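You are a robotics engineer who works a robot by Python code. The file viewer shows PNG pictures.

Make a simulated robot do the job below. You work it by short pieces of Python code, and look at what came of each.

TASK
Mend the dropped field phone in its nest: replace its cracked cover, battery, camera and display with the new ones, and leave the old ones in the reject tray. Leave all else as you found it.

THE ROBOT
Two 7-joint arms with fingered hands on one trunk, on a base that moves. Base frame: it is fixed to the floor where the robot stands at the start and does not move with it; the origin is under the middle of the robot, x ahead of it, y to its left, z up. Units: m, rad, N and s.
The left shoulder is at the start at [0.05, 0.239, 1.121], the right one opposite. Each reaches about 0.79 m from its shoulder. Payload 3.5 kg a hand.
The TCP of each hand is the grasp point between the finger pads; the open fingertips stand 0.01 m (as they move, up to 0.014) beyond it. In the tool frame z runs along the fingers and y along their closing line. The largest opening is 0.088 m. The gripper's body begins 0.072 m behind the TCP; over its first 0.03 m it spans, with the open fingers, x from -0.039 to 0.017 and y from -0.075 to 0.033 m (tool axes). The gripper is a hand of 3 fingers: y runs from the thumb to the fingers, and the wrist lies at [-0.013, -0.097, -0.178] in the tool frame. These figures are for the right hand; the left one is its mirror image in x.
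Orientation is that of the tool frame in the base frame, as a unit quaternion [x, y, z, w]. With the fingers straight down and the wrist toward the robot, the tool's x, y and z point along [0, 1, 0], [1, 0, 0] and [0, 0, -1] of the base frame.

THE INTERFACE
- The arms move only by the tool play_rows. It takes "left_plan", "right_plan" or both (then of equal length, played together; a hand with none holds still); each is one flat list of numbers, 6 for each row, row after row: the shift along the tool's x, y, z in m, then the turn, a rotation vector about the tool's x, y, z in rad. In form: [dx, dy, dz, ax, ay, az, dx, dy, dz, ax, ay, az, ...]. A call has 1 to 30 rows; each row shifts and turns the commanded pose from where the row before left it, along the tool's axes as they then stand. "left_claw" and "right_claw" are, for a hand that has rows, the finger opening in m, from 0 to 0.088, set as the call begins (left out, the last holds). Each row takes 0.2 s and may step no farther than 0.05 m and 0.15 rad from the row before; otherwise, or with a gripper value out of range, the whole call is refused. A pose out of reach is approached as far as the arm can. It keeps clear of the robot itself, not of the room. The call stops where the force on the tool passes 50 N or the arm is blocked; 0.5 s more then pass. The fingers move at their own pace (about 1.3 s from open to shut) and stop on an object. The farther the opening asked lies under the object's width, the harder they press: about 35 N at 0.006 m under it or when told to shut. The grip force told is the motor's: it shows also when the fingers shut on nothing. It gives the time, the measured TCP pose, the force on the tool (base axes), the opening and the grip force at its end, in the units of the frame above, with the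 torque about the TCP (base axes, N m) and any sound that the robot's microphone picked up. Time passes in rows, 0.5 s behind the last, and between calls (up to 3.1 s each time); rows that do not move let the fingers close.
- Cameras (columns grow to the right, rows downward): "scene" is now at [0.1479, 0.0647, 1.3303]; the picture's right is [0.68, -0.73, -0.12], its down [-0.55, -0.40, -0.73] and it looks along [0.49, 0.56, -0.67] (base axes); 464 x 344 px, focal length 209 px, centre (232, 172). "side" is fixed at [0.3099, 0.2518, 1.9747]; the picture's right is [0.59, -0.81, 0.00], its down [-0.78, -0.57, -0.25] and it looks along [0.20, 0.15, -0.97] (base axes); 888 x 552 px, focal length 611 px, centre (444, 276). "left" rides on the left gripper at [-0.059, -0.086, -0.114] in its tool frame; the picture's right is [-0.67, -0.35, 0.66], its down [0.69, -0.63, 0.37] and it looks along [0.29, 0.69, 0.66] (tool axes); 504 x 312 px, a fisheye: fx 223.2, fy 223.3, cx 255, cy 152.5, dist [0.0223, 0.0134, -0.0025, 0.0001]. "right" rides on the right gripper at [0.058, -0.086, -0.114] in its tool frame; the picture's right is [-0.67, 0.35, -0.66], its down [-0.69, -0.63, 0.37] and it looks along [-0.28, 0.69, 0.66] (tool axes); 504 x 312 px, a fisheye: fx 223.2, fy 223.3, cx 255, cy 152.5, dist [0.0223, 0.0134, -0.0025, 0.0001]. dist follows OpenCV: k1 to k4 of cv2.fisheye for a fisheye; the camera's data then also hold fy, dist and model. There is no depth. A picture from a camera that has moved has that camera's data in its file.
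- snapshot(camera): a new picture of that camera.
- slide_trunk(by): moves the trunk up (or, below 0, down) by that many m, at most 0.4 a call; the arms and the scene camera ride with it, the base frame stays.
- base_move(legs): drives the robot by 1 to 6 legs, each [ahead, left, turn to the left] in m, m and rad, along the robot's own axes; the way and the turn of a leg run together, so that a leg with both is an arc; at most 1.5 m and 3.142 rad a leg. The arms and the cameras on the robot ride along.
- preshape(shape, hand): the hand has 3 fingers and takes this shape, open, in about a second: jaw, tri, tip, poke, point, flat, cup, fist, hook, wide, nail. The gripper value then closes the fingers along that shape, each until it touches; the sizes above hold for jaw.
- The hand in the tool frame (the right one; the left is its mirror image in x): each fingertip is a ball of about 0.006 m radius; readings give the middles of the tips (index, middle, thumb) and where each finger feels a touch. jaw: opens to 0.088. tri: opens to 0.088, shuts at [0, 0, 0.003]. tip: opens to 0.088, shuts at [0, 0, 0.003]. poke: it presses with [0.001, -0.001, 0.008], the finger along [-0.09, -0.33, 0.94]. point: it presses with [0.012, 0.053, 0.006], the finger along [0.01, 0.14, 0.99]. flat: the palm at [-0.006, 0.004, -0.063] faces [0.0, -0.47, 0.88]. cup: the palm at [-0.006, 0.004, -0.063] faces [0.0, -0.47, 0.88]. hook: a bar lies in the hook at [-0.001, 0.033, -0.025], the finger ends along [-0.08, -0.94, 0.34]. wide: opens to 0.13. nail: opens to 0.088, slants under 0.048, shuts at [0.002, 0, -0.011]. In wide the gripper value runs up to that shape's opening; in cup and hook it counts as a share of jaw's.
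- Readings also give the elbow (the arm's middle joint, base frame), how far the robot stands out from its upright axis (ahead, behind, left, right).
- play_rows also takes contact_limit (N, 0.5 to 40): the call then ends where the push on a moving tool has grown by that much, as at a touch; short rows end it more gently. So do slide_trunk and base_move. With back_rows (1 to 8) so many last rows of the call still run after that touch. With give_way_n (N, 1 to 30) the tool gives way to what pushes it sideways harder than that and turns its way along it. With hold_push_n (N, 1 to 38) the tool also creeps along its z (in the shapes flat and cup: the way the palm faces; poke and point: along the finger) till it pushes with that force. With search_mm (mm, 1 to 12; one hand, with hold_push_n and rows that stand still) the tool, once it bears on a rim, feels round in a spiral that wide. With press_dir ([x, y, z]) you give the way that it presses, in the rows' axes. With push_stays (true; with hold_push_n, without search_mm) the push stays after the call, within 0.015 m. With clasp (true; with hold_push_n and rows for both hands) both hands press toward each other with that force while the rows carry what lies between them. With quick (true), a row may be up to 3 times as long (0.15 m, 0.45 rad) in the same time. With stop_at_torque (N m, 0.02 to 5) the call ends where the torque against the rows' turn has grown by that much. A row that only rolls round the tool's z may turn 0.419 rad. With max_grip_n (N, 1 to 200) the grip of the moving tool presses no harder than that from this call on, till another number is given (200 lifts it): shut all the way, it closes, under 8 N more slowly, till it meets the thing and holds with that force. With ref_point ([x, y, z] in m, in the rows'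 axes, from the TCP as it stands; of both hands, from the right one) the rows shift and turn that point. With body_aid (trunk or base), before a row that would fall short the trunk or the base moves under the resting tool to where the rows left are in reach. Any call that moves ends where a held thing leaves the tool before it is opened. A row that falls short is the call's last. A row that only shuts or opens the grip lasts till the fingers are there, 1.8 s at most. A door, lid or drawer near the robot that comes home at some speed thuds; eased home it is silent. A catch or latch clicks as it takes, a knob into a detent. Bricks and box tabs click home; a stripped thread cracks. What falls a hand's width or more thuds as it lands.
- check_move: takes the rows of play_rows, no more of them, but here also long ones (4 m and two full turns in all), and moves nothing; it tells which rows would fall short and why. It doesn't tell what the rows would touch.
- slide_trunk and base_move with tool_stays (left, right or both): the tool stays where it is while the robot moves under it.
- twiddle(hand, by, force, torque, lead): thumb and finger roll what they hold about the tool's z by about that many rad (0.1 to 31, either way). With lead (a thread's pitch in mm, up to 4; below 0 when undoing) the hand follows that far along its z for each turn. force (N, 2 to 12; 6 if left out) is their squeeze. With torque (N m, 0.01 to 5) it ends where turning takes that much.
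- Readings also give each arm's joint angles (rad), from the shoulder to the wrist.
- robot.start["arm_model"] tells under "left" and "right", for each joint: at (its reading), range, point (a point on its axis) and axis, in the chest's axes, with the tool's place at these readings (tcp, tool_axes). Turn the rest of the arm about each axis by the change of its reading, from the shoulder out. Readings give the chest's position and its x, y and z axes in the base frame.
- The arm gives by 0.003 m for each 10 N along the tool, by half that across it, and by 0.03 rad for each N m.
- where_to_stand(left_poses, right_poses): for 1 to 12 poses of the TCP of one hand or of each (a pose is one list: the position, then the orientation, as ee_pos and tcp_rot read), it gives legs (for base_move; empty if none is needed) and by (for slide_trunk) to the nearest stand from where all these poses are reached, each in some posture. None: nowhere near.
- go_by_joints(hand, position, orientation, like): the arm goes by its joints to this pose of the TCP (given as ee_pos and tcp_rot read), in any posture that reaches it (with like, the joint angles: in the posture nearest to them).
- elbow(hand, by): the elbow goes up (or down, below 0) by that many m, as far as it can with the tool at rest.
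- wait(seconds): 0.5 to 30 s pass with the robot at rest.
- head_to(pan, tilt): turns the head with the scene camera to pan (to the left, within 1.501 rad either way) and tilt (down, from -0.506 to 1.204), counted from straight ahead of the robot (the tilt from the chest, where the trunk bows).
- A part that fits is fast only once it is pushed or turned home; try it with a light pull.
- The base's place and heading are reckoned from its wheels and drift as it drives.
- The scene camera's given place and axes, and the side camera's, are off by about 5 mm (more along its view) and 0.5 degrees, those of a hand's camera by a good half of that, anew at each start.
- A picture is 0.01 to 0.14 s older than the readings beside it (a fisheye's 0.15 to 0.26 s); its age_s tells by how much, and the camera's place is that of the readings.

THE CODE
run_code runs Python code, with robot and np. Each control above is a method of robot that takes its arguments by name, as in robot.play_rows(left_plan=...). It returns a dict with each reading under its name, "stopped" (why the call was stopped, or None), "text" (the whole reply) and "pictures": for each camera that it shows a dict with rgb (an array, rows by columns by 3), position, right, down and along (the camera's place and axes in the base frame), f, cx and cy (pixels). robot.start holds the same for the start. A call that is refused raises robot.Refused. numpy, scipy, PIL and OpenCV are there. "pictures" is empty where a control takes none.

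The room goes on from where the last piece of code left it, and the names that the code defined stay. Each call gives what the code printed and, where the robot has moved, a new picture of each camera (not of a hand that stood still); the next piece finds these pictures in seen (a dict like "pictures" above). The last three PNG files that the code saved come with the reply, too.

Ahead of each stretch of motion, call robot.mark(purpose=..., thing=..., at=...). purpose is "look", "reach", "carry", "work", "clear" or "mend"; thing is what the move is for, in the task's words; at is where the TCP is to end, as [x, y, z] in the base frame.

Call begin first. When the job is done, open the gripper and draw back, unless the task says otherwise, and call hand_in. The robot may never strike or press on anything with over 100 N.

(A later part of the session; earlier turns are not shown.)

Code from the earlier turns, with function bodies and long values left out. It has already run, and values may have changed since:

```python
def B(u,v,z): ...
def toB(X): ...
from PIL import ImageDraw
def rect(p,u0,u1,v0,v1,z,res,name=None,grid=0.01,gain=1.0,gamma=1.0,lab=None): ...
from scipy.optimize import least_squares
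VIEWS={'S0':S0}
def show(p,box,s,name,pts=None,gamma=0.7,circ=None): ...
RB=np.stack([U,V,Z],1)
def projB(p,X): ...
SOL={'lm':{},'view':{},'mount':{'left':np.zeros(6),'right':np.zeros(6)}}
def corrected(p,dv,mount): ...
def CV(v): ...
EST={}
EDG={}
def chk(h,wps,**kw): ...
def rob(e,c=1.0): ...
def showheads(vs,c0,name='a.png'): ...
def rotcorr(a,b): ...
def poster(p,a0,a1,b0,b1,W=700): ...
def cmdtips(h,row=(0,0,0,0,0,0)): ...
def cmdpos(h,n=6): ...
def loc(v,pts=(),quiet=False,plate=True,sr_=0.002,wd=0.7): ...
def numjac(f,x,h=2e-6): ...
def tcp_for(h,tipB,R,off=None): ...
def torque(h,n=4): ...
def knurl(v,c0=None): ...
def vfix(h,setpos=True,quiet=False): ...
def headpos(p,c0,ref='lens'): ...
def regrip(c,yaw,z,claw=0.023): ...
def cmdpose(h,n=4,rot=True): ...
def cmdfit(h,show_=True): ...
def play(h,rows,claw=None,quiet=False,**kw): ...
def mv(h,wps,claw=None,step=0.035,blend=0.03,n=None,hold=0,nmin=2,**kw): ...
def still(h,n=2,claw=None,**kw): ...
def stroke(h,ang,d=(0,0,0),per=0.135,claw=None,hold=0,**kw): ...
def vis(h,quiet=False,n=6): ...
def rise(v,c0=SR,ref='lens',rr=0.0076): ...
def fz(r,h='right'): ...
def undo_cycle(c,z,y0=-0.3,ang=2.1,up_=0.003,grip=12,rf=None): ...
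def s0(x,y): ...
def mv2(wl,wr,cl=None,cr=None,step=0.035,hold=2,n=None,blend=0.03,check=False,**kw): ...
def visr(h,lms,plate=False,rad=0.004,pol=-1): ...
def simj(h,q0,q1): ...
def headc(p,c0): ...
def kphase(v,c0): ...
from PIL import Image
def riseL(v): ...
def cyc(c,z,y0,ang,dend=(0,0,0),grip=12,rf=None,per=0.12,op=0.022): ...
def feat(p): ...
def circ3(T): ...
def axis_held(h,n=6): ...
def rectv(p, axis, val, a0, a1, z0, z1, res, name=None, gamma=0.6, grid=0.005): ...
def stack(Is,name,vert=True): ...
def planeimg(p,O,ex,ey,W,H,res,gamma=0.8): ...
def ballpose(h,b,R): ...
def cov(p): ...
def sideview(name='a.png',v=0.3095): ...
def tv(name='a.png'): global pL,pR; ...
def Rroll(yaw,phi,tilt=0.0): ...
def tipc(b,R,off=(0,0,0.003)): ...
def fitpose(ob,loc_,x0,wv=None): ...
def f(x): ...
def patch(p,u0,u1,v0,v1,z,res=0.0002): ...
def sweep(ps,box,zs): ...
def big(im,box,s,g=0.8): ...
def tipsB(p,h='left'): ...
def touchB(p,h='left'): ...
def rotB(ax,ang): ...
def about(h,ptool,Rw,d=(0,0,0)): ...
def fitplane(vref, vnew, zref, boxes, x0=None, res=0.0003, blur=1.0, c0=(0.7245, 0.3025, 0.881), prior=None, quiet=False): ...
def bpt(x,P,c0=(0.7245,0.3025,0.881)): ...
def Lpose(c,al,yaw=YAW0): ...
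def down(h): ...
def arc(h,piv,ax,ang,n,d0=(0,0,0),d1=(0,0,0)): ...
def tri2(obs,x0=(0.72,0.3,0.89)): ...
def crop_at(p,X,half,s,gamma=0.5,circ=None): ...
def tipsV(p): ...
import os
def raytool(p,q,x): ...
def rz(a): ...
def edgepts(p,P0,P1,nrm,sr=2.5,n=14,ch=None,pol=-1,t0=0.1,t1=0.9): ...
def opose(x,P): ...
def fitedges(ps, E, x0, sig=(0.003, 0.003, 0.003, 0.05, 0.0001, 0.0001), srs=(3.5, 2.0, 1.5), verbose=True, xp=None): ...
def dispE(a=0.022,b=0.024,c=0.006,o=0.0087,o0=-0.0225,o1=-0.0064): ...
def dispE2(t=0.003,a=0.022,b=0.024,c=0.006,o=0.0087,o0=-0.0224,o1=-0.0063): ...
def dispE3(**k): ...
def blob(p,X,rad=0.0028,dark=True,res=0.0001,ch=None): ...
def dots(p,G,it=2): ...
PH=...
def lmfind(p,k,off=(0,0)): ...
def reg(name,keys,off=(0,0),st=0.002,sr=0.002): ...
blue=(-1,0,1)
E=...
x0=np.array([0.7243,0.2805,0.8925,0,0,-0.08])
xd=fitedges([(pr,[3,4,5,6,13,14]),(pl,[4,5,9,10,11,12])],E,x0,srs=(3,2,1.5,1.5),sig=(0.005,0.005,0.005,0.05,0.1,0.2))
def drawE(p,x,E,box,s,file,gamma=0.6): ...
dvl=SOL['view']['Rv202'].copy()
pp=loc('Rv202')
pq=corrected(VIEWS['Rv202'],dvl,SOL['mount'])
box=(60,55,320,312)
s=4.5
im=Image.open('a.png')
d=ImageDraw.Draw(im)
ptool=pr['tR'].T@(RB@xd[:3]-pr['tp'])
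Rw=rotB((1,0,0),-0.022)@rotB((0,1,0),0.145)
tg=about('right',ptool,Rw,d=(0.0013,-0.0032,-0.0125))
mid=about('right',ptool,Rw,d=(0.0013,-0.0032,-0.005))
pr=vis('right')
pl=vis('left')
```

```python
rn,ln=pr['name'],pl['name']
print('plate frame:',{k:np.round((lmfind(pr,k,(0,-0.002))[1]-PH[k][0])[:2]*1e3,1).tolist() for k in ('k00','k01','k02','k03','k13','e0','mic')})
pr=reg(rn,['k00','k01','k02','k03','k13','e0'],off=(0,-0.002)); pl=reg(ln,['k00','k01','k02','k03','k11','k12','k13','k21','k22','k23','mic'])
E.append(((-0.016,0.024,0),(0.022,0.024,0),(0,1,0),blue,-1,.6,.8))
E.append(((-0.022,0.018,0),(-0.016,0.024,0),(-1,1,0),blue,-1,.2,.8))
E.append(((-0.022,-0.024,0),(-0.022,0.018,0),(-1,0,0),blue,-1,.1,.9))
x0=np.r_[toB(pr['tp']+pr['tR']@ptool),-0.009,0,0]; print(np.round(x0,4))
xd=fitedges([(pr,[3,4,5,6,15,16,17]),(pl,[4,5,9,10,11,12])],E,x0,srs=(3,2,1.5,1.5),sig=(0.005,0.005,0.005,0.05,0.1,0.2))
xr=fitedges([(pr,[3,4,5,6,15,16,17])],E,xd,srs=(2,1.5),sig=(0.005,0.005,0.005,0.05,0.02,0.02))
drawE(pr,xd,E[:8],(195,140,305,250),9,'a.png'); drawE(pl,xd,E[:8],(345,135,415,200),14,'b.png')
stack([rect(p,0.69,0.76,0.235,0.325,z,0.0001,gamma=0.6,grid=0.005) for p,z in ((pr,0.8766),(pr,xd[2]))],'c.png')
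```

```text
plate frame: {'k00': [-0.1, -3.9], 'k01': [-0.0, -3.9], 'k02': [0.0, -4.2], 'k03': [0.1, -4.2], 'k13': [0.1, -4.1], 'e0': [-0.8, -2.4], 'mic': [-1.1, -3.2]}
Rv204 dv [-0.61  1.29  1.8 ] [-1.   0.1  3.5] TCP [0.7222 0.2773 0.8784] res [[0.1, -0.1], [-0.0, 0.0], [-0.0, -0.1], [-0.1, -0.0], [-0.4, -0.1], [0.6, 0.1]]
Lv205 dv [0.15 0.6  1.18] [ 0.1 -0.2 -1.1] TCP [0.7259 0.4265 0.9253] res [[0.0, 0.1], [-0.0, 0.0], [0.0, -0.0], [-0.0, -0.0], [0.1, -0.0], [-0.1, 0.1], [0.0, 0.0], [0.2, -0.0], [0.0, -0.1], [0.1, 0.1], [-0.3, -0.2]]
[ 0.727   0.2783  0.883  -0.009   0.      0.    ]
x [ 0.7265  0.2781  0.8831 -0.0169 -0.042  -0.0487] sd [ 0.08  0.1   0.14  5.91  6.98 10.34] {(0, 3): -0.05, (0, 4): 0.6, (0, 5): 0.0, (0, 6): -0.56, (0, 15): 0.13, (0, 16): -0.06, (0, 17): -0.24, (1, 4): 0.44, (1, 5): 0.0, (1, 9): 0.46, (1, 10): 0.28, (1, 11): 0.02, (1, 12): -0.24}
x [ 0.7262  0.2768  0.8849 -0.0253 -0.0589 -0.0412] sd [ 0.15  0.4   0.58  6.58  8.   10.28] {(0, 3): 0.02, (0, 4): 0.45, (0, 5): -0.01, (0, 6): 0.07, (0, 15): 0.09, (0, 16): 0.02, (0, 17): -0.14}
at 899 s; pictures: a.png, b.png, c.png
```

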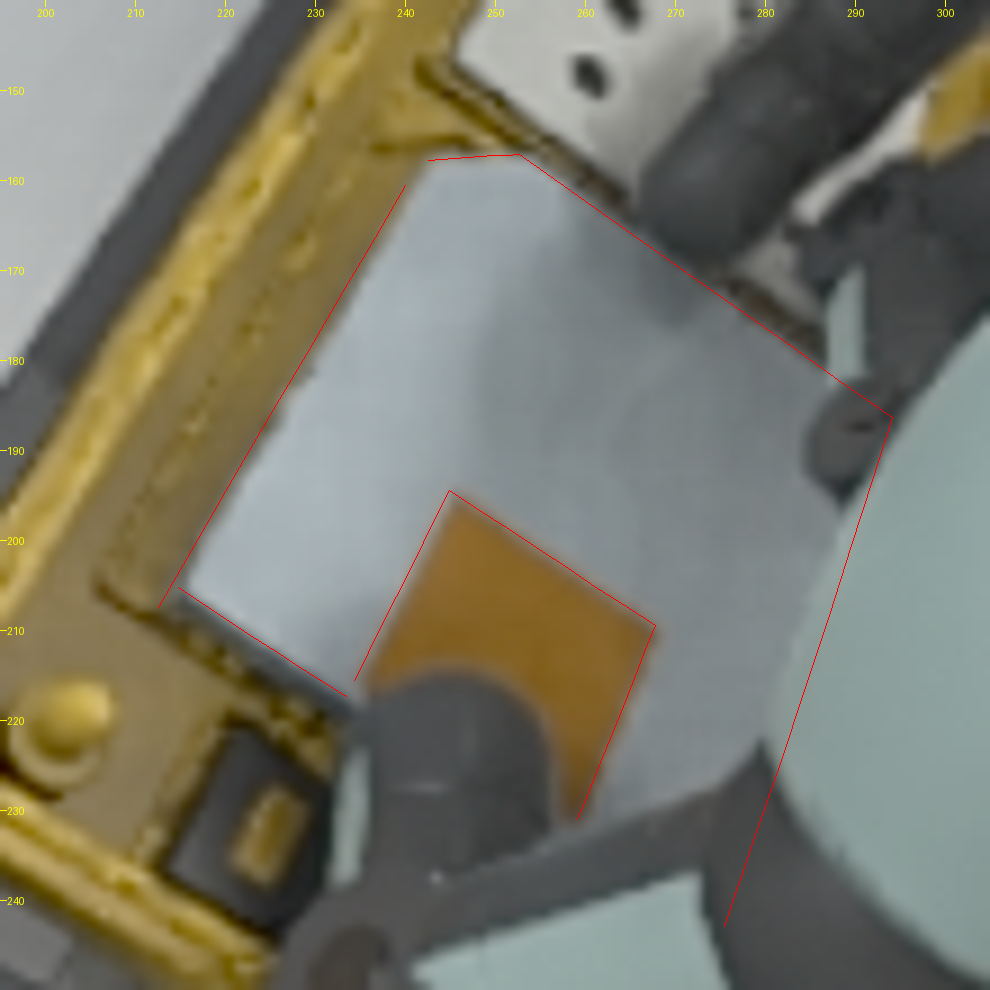

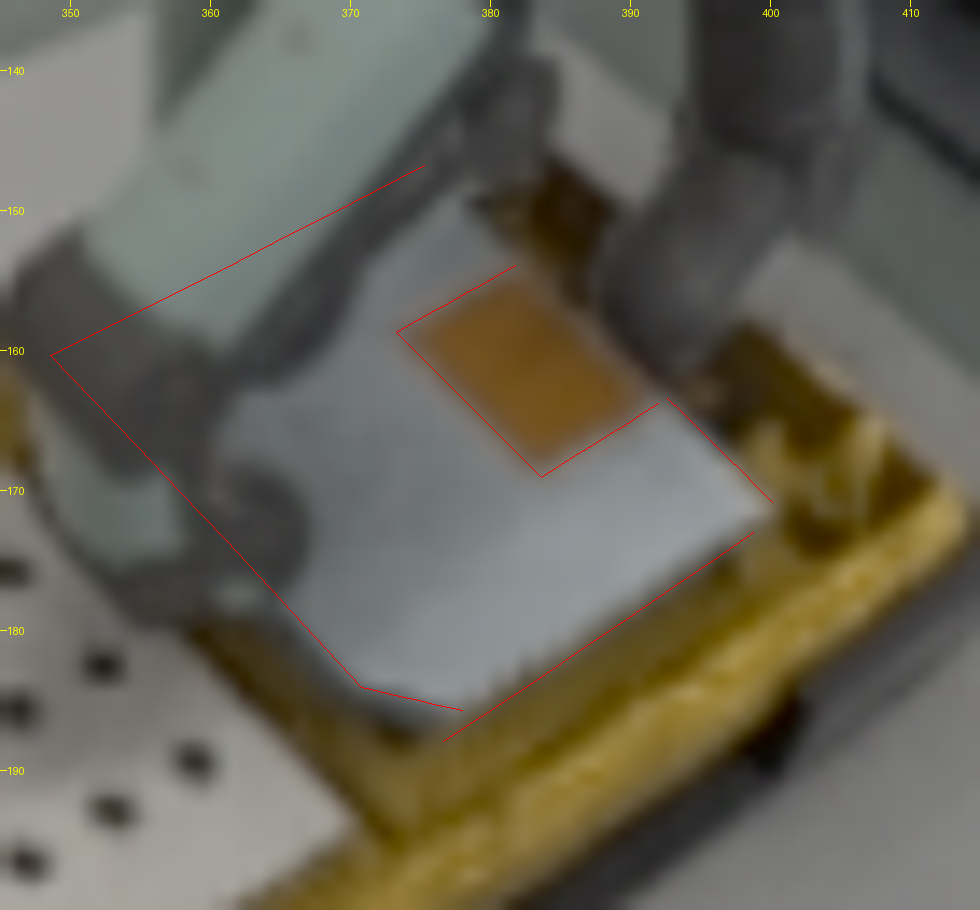

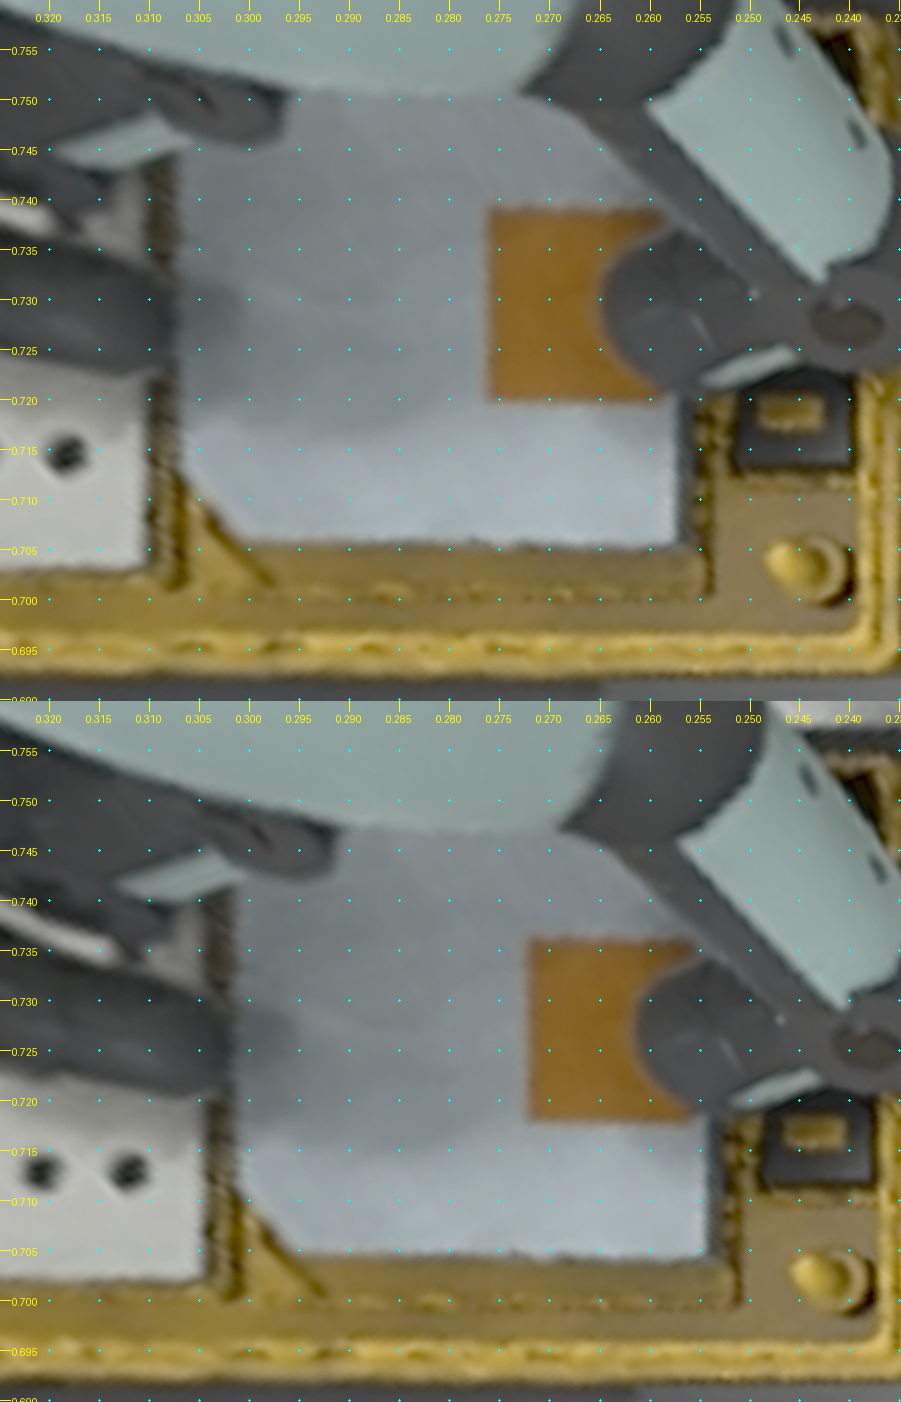

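```python
def dispfit():
    pr=vis('right',quiet=True); pl=vis('left',quiet=True); rn,ln=pr['name'],pl['name']
    pr=reg(rn,['k00','k01','k02','k03','k13','e0'],off=(0,-0.003)); pl=reg(ln,['k00','k01','k02','k03','k11','k12','k13','k21','k22','k23','mic'])
    x0=np.r_[toB(pr['tp']+pr['tR']@ptool),-0.009,0,0]; print(np.round(x0,4))
    xd=fitedges([(pr,[3,4,5,6,15,16,17]),(pl,[4,5,9,10,11,12])],E,x0,srs=(3,2,1.5,1.5),sig=(0.005,0.005,0.005,0.05,0.1,0.2))
    return pr,pl,xd
ptool=pr['tR'].T@(RB@xd[:3]-pr['tp']); print(np.round(ptool*1e3,1))
cmdfit('right',False)
tg=about('right',ptool,rotB((0,0,1),0.008)@rotB((1,0,0),0.015)@rotB((0,1,0),0.03),d=(-0.0018,0.0014,-0.0008))
mv('right',tg,n=2,hold=3)
pr,pl,xd=dispfit()
stack([rect(p,0.69,0.76,0.235,0.325,z,0.0001,gamma=0.6,grid=0.005) for p,z in ((pr,0.8775),)],'c.png')
```

```text
[-3.3  0.7 -5.5]
t=900.0 r B=[0.7211 0.2775 0.8746] w=0.0413 gf=8.2 F=[0.1 0.3 0.5] T=[ 0.   -0.02 -0.03] meanF=[-0.2 -0.3  0. ]
    right_touch: [[-0.0036, 0.0234, -0.005], -, [-0.002, -0.024, -0.0038]] tips [[0.001, 0.027, -0.0102], [-0.0076, -0.0018, -0.0502], [0.0012, -0.0281, -0.0114]]
Rv206 dv [-0.19  1.12  2.26] [-0.9 -0.   3.1] TCP [0.7196 0.2787 0.8774] res [[-0.0, -0.1], [-0.0, -0.1], [-0.1, -0.1], [-0.0, 0.2], [-1.5, -1.9], [0.3, 0.1]]
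Lv207 dv [0.32 0.6  1.13] [ 0.3 -0.3 -1.5] TCP [0.726  0.4264 0.9253] res [[0.0, 0.2], [0.0, 0.1], [0.0, 0.0], [-0.0, -0.1], [0.1, -0.0], [-0.2, 0.1], [-0.0, -0.0], [0.2, -0.0], [0.1, -0.1], [0.1, 0.0], [-0.3, -0.4]]
[ 0.7241  0.2795  0.882  -0.009   0.      0.    ]
x [ 0.7238  0.2793  0.8821 -0.0192 -0.037  -0.0248] sd [ 0.08  0.11  0.14  6.17  6.88 10.38] {(0, 3): -0.08, (0, 4): 0.93, (0, 5): -0.01, (0, 6): -0.9, (0, 15): 0.16, (0, 16): -0.08, (0, 17): -0.2, (1, 4): 0.77, (1, 5): 0.01, (1, 9): 0.18, (1, 10): 0.11, (1, 11): 0.09, (1, 12): -0.49}
at 900 s; pictures: scene, right, side, c.png
```

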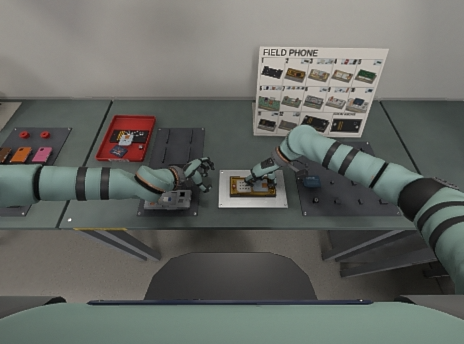

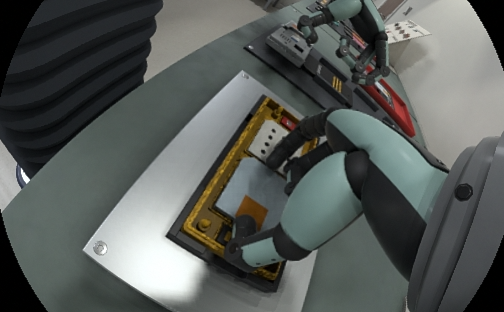

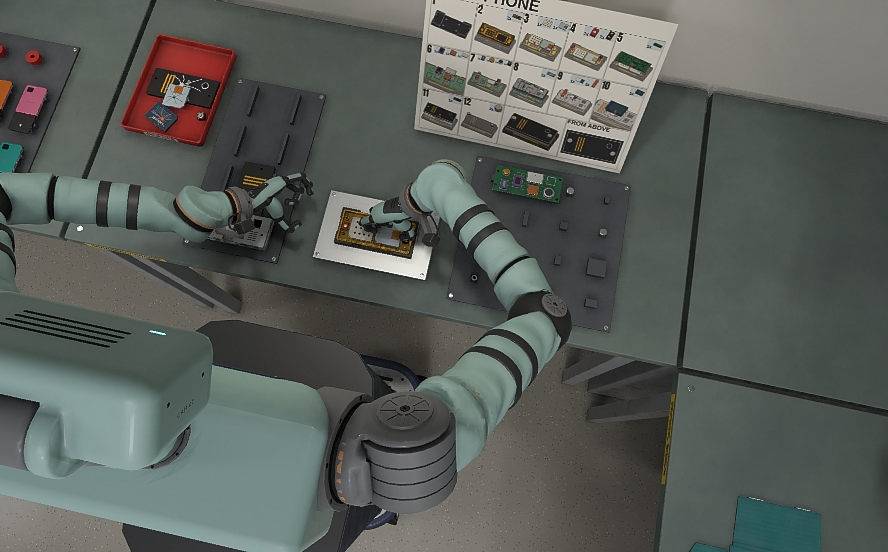

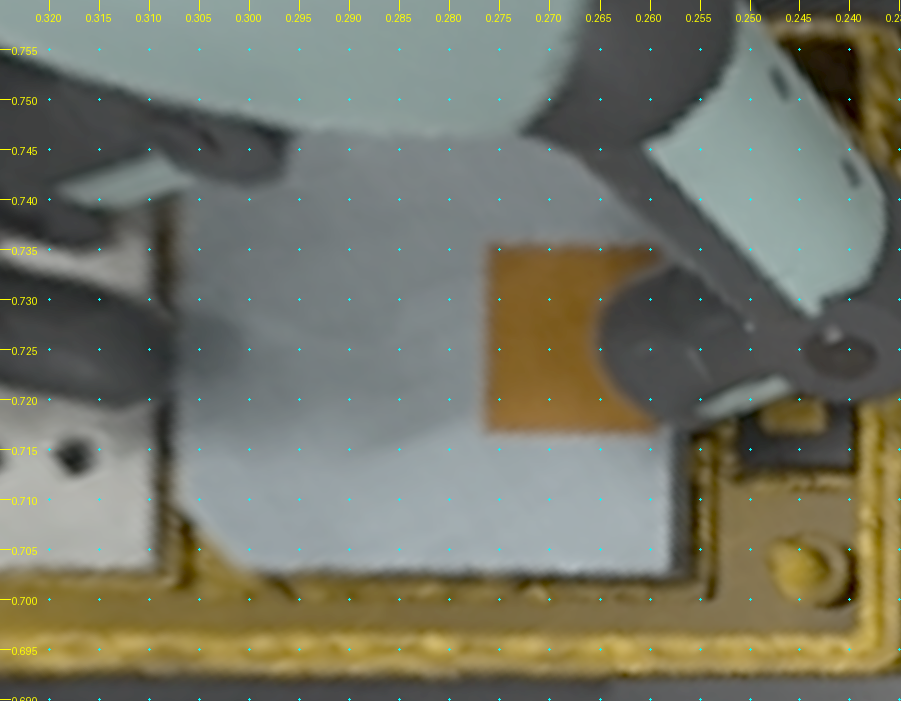

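```python
robot.mark(purpose='carry',thing='new display',at=list(map(float,B(0.7213,0.2777,0.8705))))
cmdfit('right',False)
mv('right',(EST['right'][0]+np.array([0.0002,0.0002,-0.002]),None),n=2,hold=5,hold_push_n=4,press_dir=down('right'))
pr,pl,xd=dispfit(); print(touchB(pr,'right'))
show(pr,(170,100,340,290),6,'a.png',gamma=0.6); show(pl,(320,110,440,230),9,'b.png',gamma=0.6)
```

```text
t=901.6 r B=[0.7204 0.2775 0.8706] w=0.0414 gf=8.1 F=[-0.8 -0.2  3.2] T=[-0.06 -0.01  0.04] meanF=[-0.4  0.7  4.4]
    right_touch: [[-0.0029, 0.0248, -0.0054], -, [-0.0019, -0.0261, -0.0045]] tips [[0.001, 0.027, -0.0102], [-0.0076, -0.0018, -0.0502], [0.0012, -0.0281, -0.0114]]
 cmd right [0.72   0.2776 0.8702] yaw 1.5548 z [-0.223  -0.0209 -0.9746] rms 0.28
Rv208 dv [-1.65  0.8   3.74] [-0.4 -0.1  2.3] TCP [0.7189 0.2779 0.8752] res [[0.1, -0.2], [-0.0, -0.1], [-0.0, 0.1], [-0.1, 0.2], [-2.2, -0.4], [1.6, 0.1]]
Lv209 dv [0.02 0.69 1.13] [ 0.3  0.  -1. ] TCP [0.7255 0.4267 0.9253] res [[0.1, 0.1], [0.1, 0.1], [-0.0, 0.0], [0.0, -0.1], [-0.1, 0.1], [-0.1, -0.1], [-0.0, -0.1], [0.1, 0.0], [0.1, 0.0], [0.0, 0.0], [-0.3, -0.2]]
[ 0.7234  0.2786  0.8798 -0.009   0.      0.    ]
x [ 0.7234  0.2796  0.8789  0.0057 -0.023  -0.0171] sd [ 0.09  0.11  0.14  6.55  7.55 11.25] {(0, 3): -0.07, (0, 4): 0.63, (0, 5): -0.0, (0, 6): -0.66, (0, 15): 0.21, (0, 16): -0.15, (0, 17): -0.38, (1, 4): 0.51, (1, 5): 0.01, (1, 9): 0.28, (1, 10): 0.01, (1, 11): 0.04, (1, 12): -0.88}
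[array([0.7233, 0.3028, 0.8792]), None, array([0.7213, 0.2519, 0.8799])]
at 902 s; pictures: scene, right, side, a.png, b.png
```

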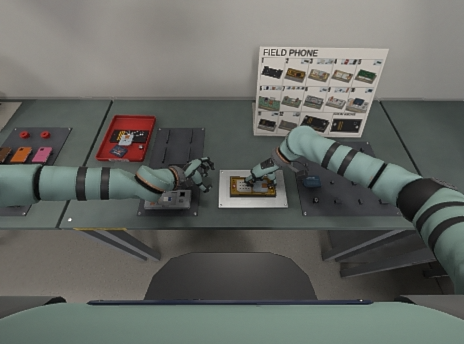

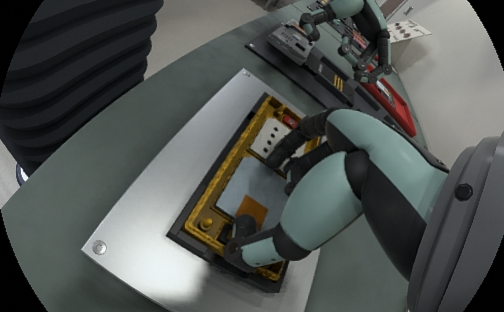

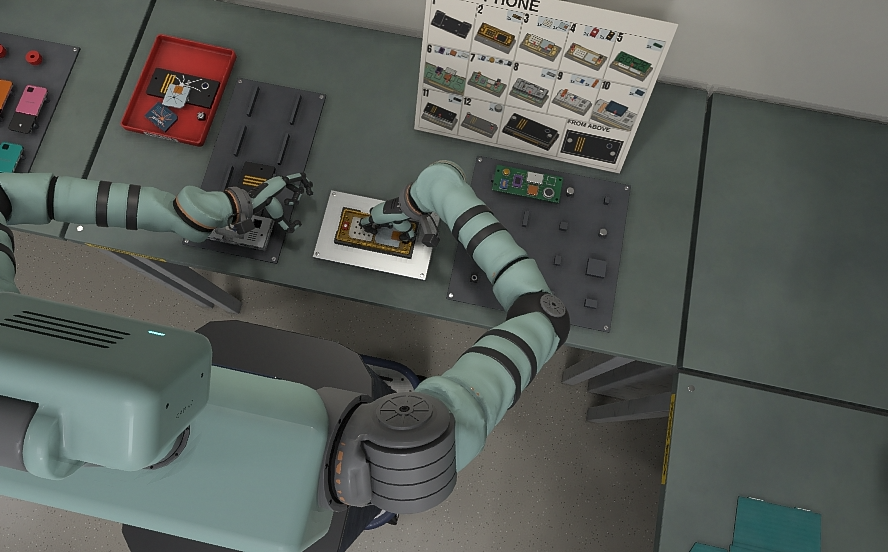

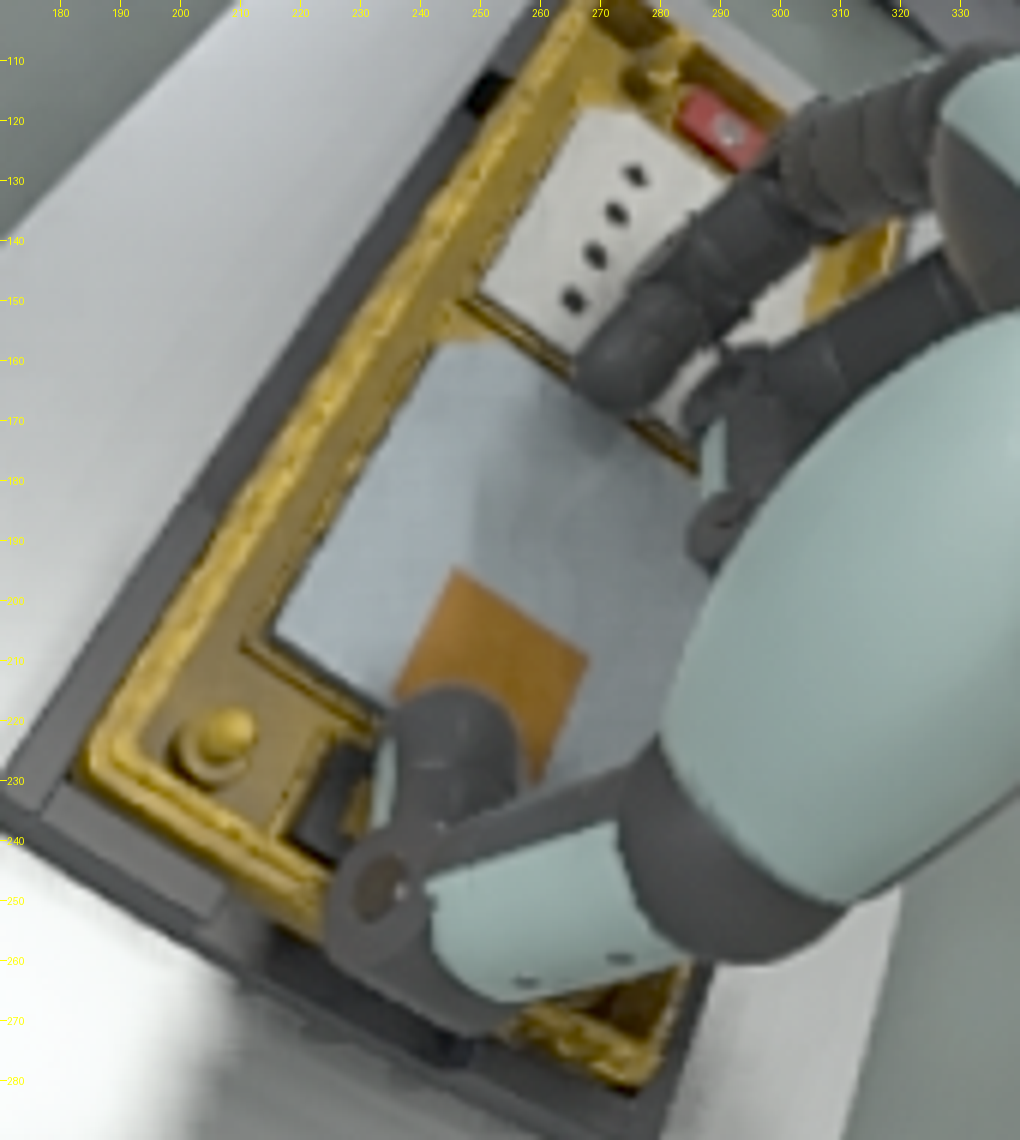

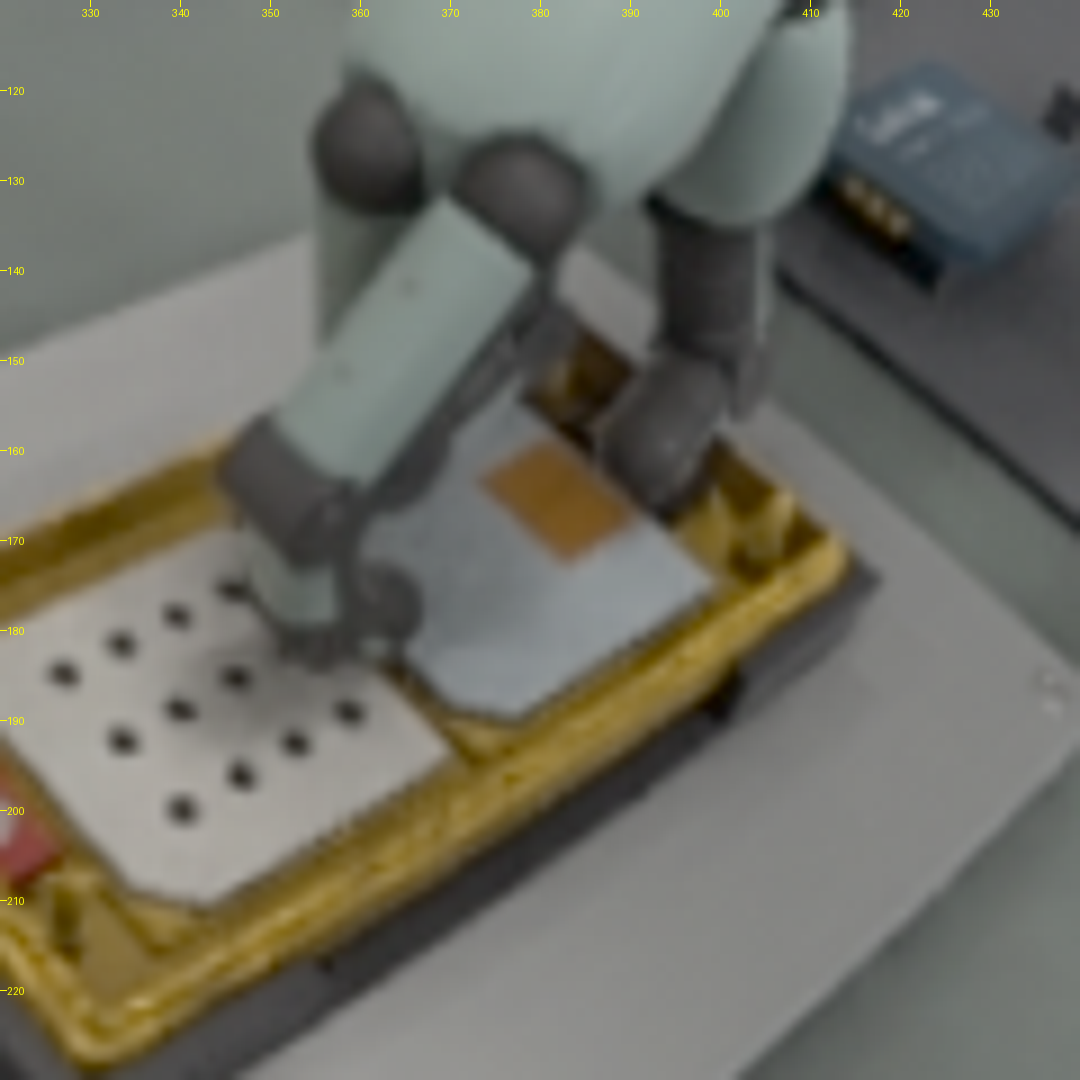

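```python
robot.mark(purpose='clear',thing='new display',at=list(map(float,B(0.735,0.26,0.91))))
mv('right',(EST['right'][0]+np.array([0,0,0.0008]),None),n=1,hold=3,claw=0.047); cmdfit('right',False)
p0=EST['right'][0].copy()
mv('right',[(p0+np.array([0,0,0.012]),None),((0.735,0.255,0.915),Rroll(1.2,0.1))],step=0.012,blend=0.01,hold=3)
pr=vis('right'); pl=vis('left'); rn,ln=pr['name'],pl['name']
pl=reg(ln,['k00','k01','k02','k03','k11','k12','k13','k21','k22','k23','mic'])
show(pr,(150,80,340,290),5.5,'a.png',gamma=0.6); show(pl,(320,110,440,230),9,'b.png',gamma=0.6)
stack([rect(p,0.69,0.76,0.23,0.375,0.8781,0.00014,gamma=0.6,grid=0.005) for p in (pl,CV('Lv195'))],'c.png')
```

```text
t=903.2 r B=[0.7207 0.2779 0.871 ] w=0.0471 gf=0.0 F=[0.6 1.4 2.9] T=[-0.04 -0.04 -0.01] meanF=[-0.3  0.8  3. ]
    right_touch: [[-0.0039, 0.0286, -0.0042], -, [-0.0023, -0.0293, -0.0035]] tips [[-0.0003, 0.0289, -0.0099], [-0.0076, -0.0018, -0.0502], [0.0017, -0.0299, -0.0107]]
t=905.3 r B=[0.7354 0.2557 0.9165] w=0.0482 gf=0.0 F=[-0.  -0.8  1. ] T=[ 0.01 -0.01  0.  ] meanF=[ 0.  -0.   0.3]
Rv210 n [50, 10, 48, 50] res [-0.0, -0.15, 0.0, -0.04] dv [-0.13 -0.18 -1.11] [-2.1 -0.5 -2. ] TCP [0.7354 0.2559 0.9158] yaw 1.1963 z [-0.0896  0.0339 -0.9953]
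   err vs cmd [0.4 0.9 0.8]
Lv211 n [50, 41, 49, 1] res [-0.02, 0.04, -0.02, 0.27] dv [ 0.8  -0.4  -0.35] [ 0.1  0.6 -0.5] TCP [0.7266 0.4253 0.9238] yaw -0.1020 z [-0.0699 -0.6798 -0.7301]
   err vs cmd [ 2.1  0.3 -1.2]
Lv211 dv [-0.05  0.68  0.67] [-0.3  0.1 -0.2] TCP [0.7257 0.4264 0.9249] res [[-0.1, -0.1], [-0.1, -0.1], [0.0, 0.0], [0.1, -0.0], [0.1, 0.1], [0.0, -0.1], [-0.0, -0.1], [0.1, 0.0], [0.1, 0.0], [-0.0, 0.0], [-0.6, 0.1]]
at 905 s; pictures: scene, right, side, a.png, b.png, c.png
```

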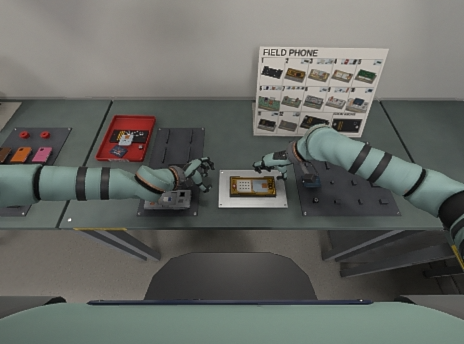

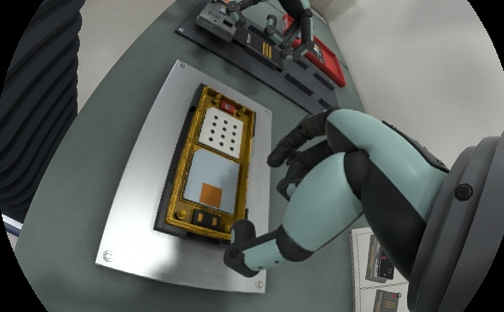

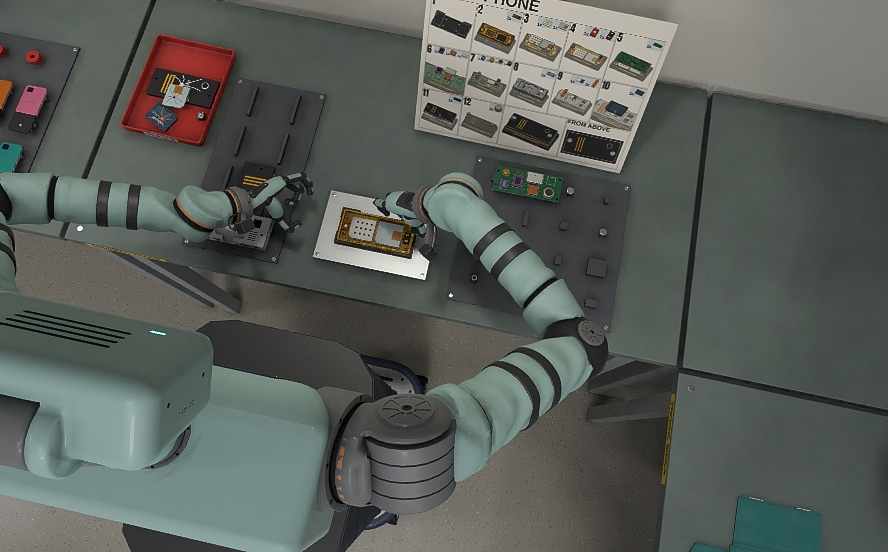

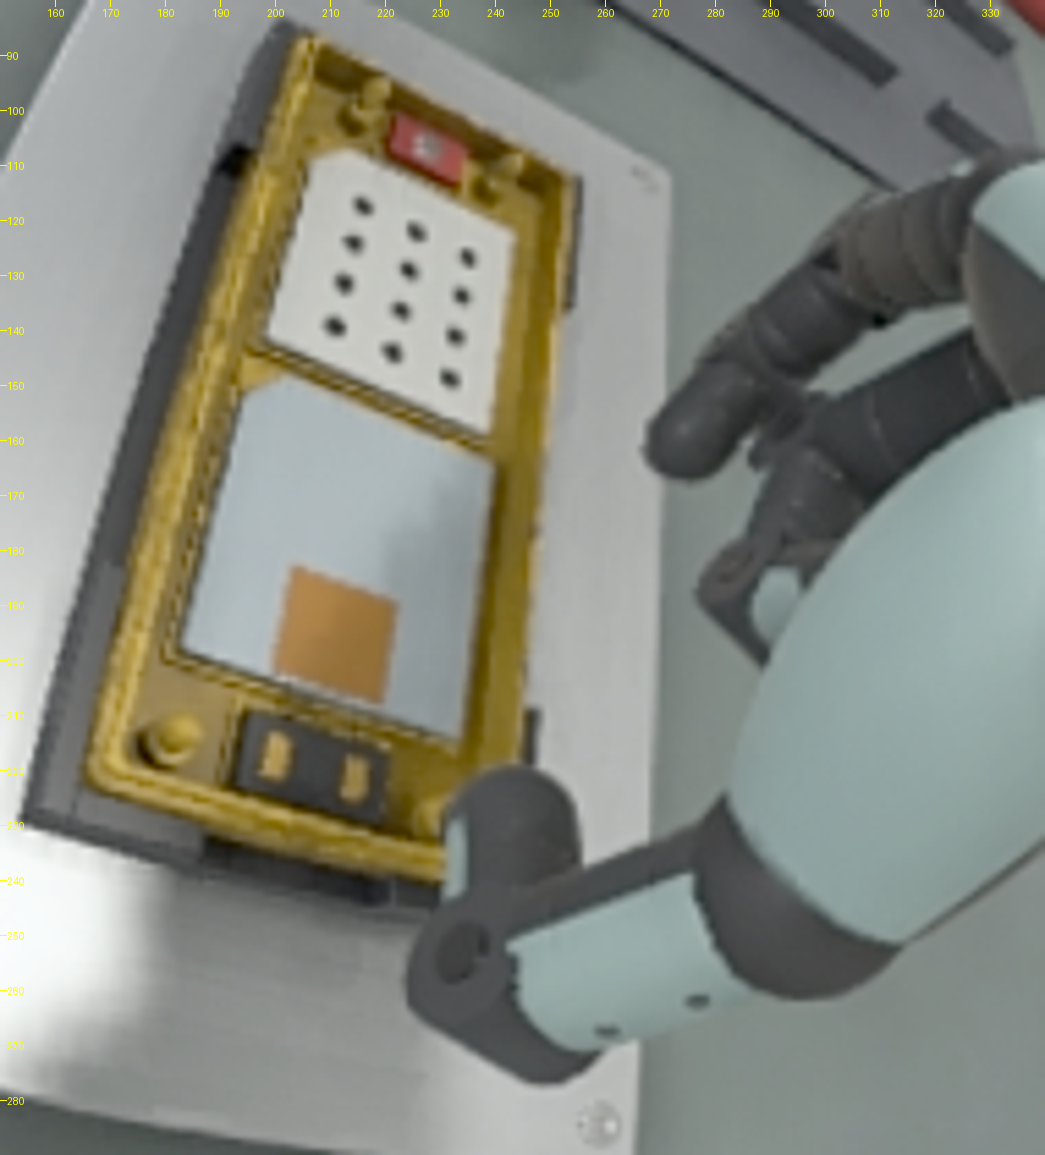

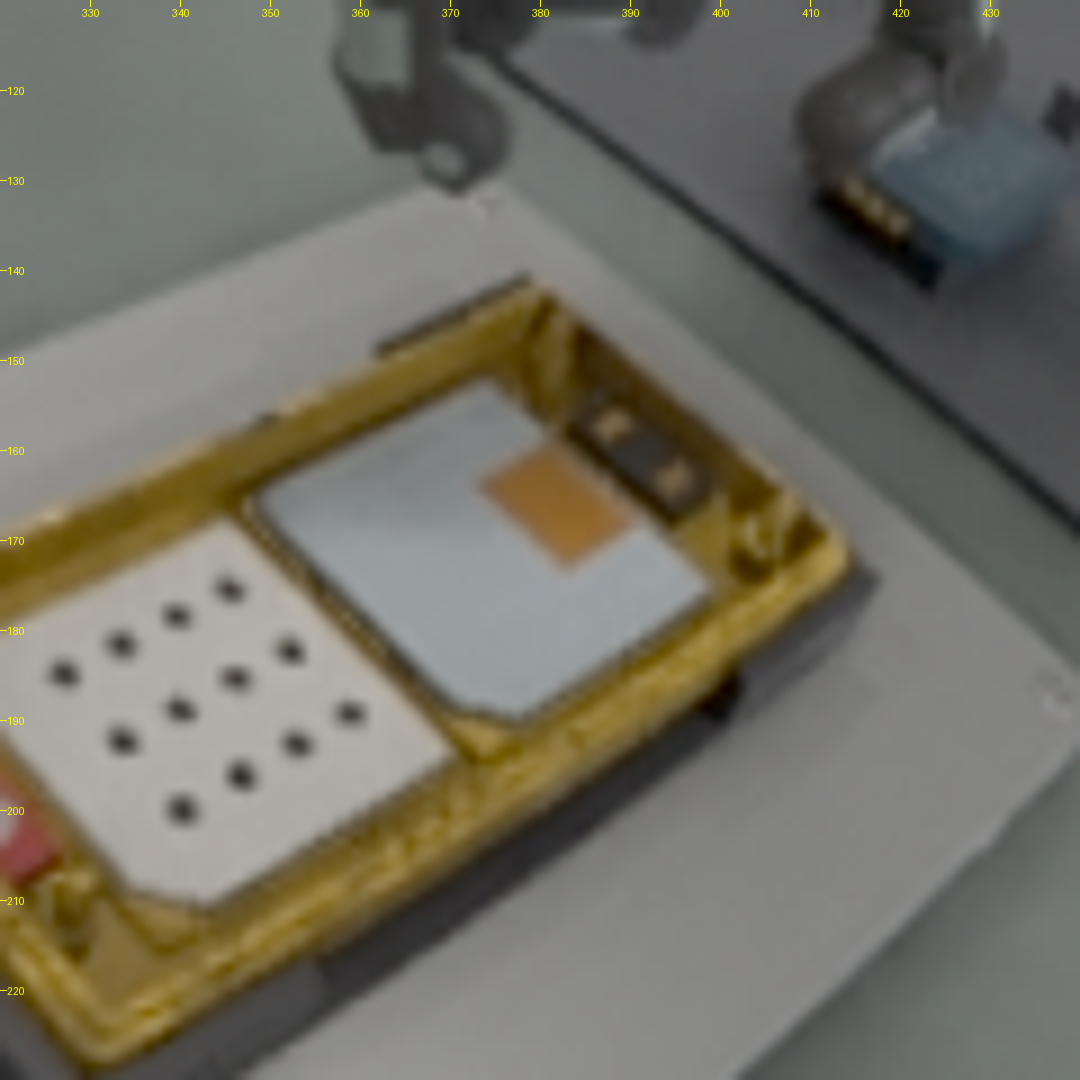

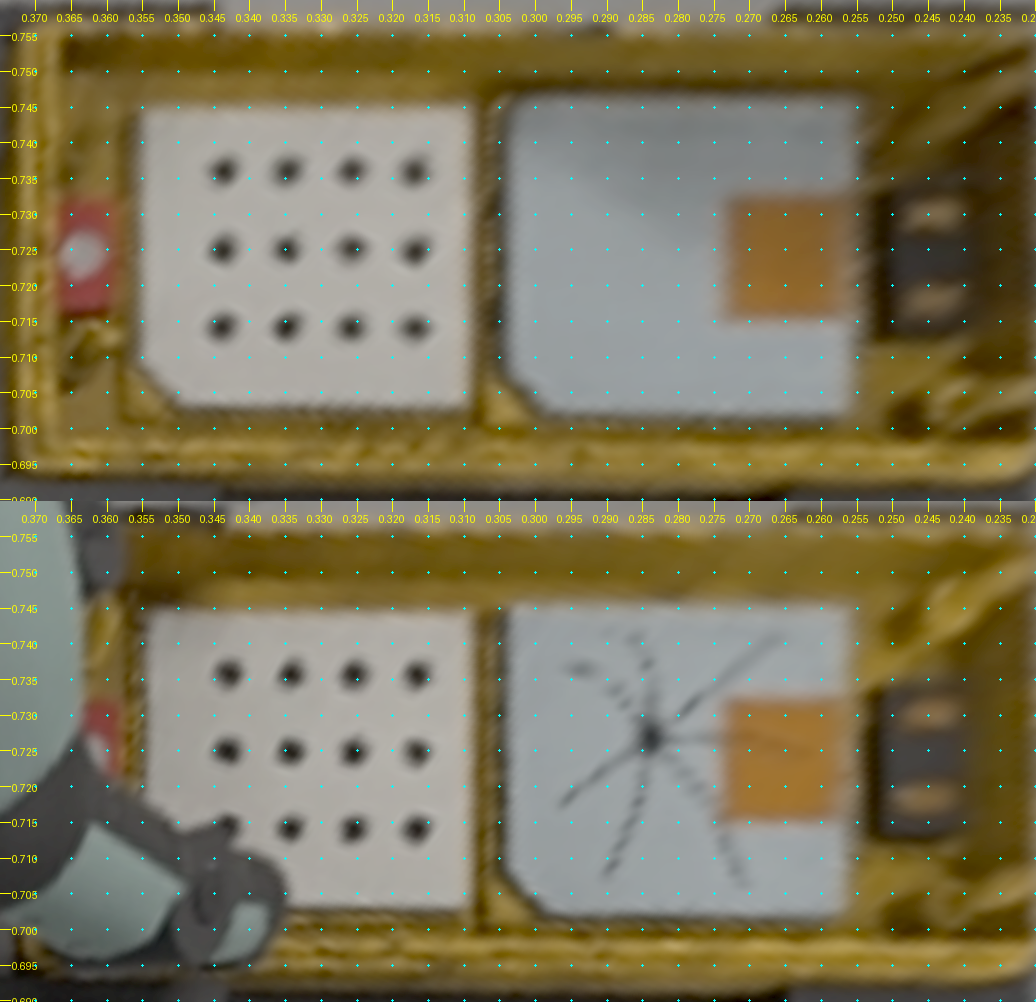

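```python
prp=CV(rn); SOL['view'][ln]=np.zeros(6); plp=loc(ln)
for k in ('k00','k03','k20','k23','e0','e1','mic'):
    print(k,tri2([(prp,lmfind(prp,k,(0,-0.003))[0]),(plp,lmfind(plp,k)[0])]))
xs=fitedges([(prp,[2,3,4,5,6,15,16,17]),(plp,[4,5,9,10,11,12])],E,(0.7245,0.278,0.8765,0,0,0),srs=(3,2,1.5,1.5),sig=(0.005,0.005,0.005,0.05,0.1,0.2))
show(prp,(160,195,250,245),13,'a.png',gamma=0.7); show(prp,(195,82,265,128),16,'b.png',gamma=0.7)
Is=[crop_at(plp,X,10,20,gamma=0.7) for X in ((0.7045,0.242,0.882),(0.7455,0.242,0.882),(0.7095,0.364,0.882),(0.7395,0.364,0.882))]; stack(Is,'c.png',vert=False); os.remove('tmp.png')
```

```text
Lv211 n [50, 41, 49, 1] res [-0.02, 0.04, -0.02, 0.27] dv [ 0.8  -0.4  -0.35] [ 0.1  0.6 -0.5] TCP [0.7266 0.4253 0.9238] yaw -0.1020 z [-0.0699 -0.6798 -0.7301]
k00 (array([0.7149, 0.3152, 0.8763]), array([0.1, 0. , 0.1, 0.1]))
k03 (array([0.7152, 0.3422, 0.8762]), array([0.2, 0. , 0.1, 0.1]))
k20 (array([0.737 , 0.3151, 0.8761]), array([0.1, 0. , 0.1, 0.1]))
k23 (array([0.737 , 0.3421, 0.8764]), array([0.1, 0. , 0.1, 0.1]))
e0 (array([0.7182, 0.2437, 0.8772]), array([0.2, 0. , 0.2, 0.3]))
e1 (array([0.7301, 0.2435, 0.8774]), array([0.2, 0. , 0.2, 0.3]))
mic (array([0.7245, 0.3624, 0.8767]), array([0.7, 0.1, 0.3, 0.6]))
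x [ 0.7242  0.2781  0.8768 -0.0179 -0.0113 -0.0223] sd [0.09 0.11 0.16 5.77 9.21 9.44] {(0, 2): -0.19, (0, 3): 0.18, (0, 4): 0.46, (0, 5): 0.07, (0, 6): 0.18, (0, 15): 0.31, (0, 16): -0.09, (0, 17): -0.27, (1, 4): 0.73, (1, 5): 0.16, (1, 9): 0.21, (1, 10): -0.34, (1, 11): -0.19, (1, 12): 0.42}
at 905 s; pictures: a.png, b.png, c.png
```

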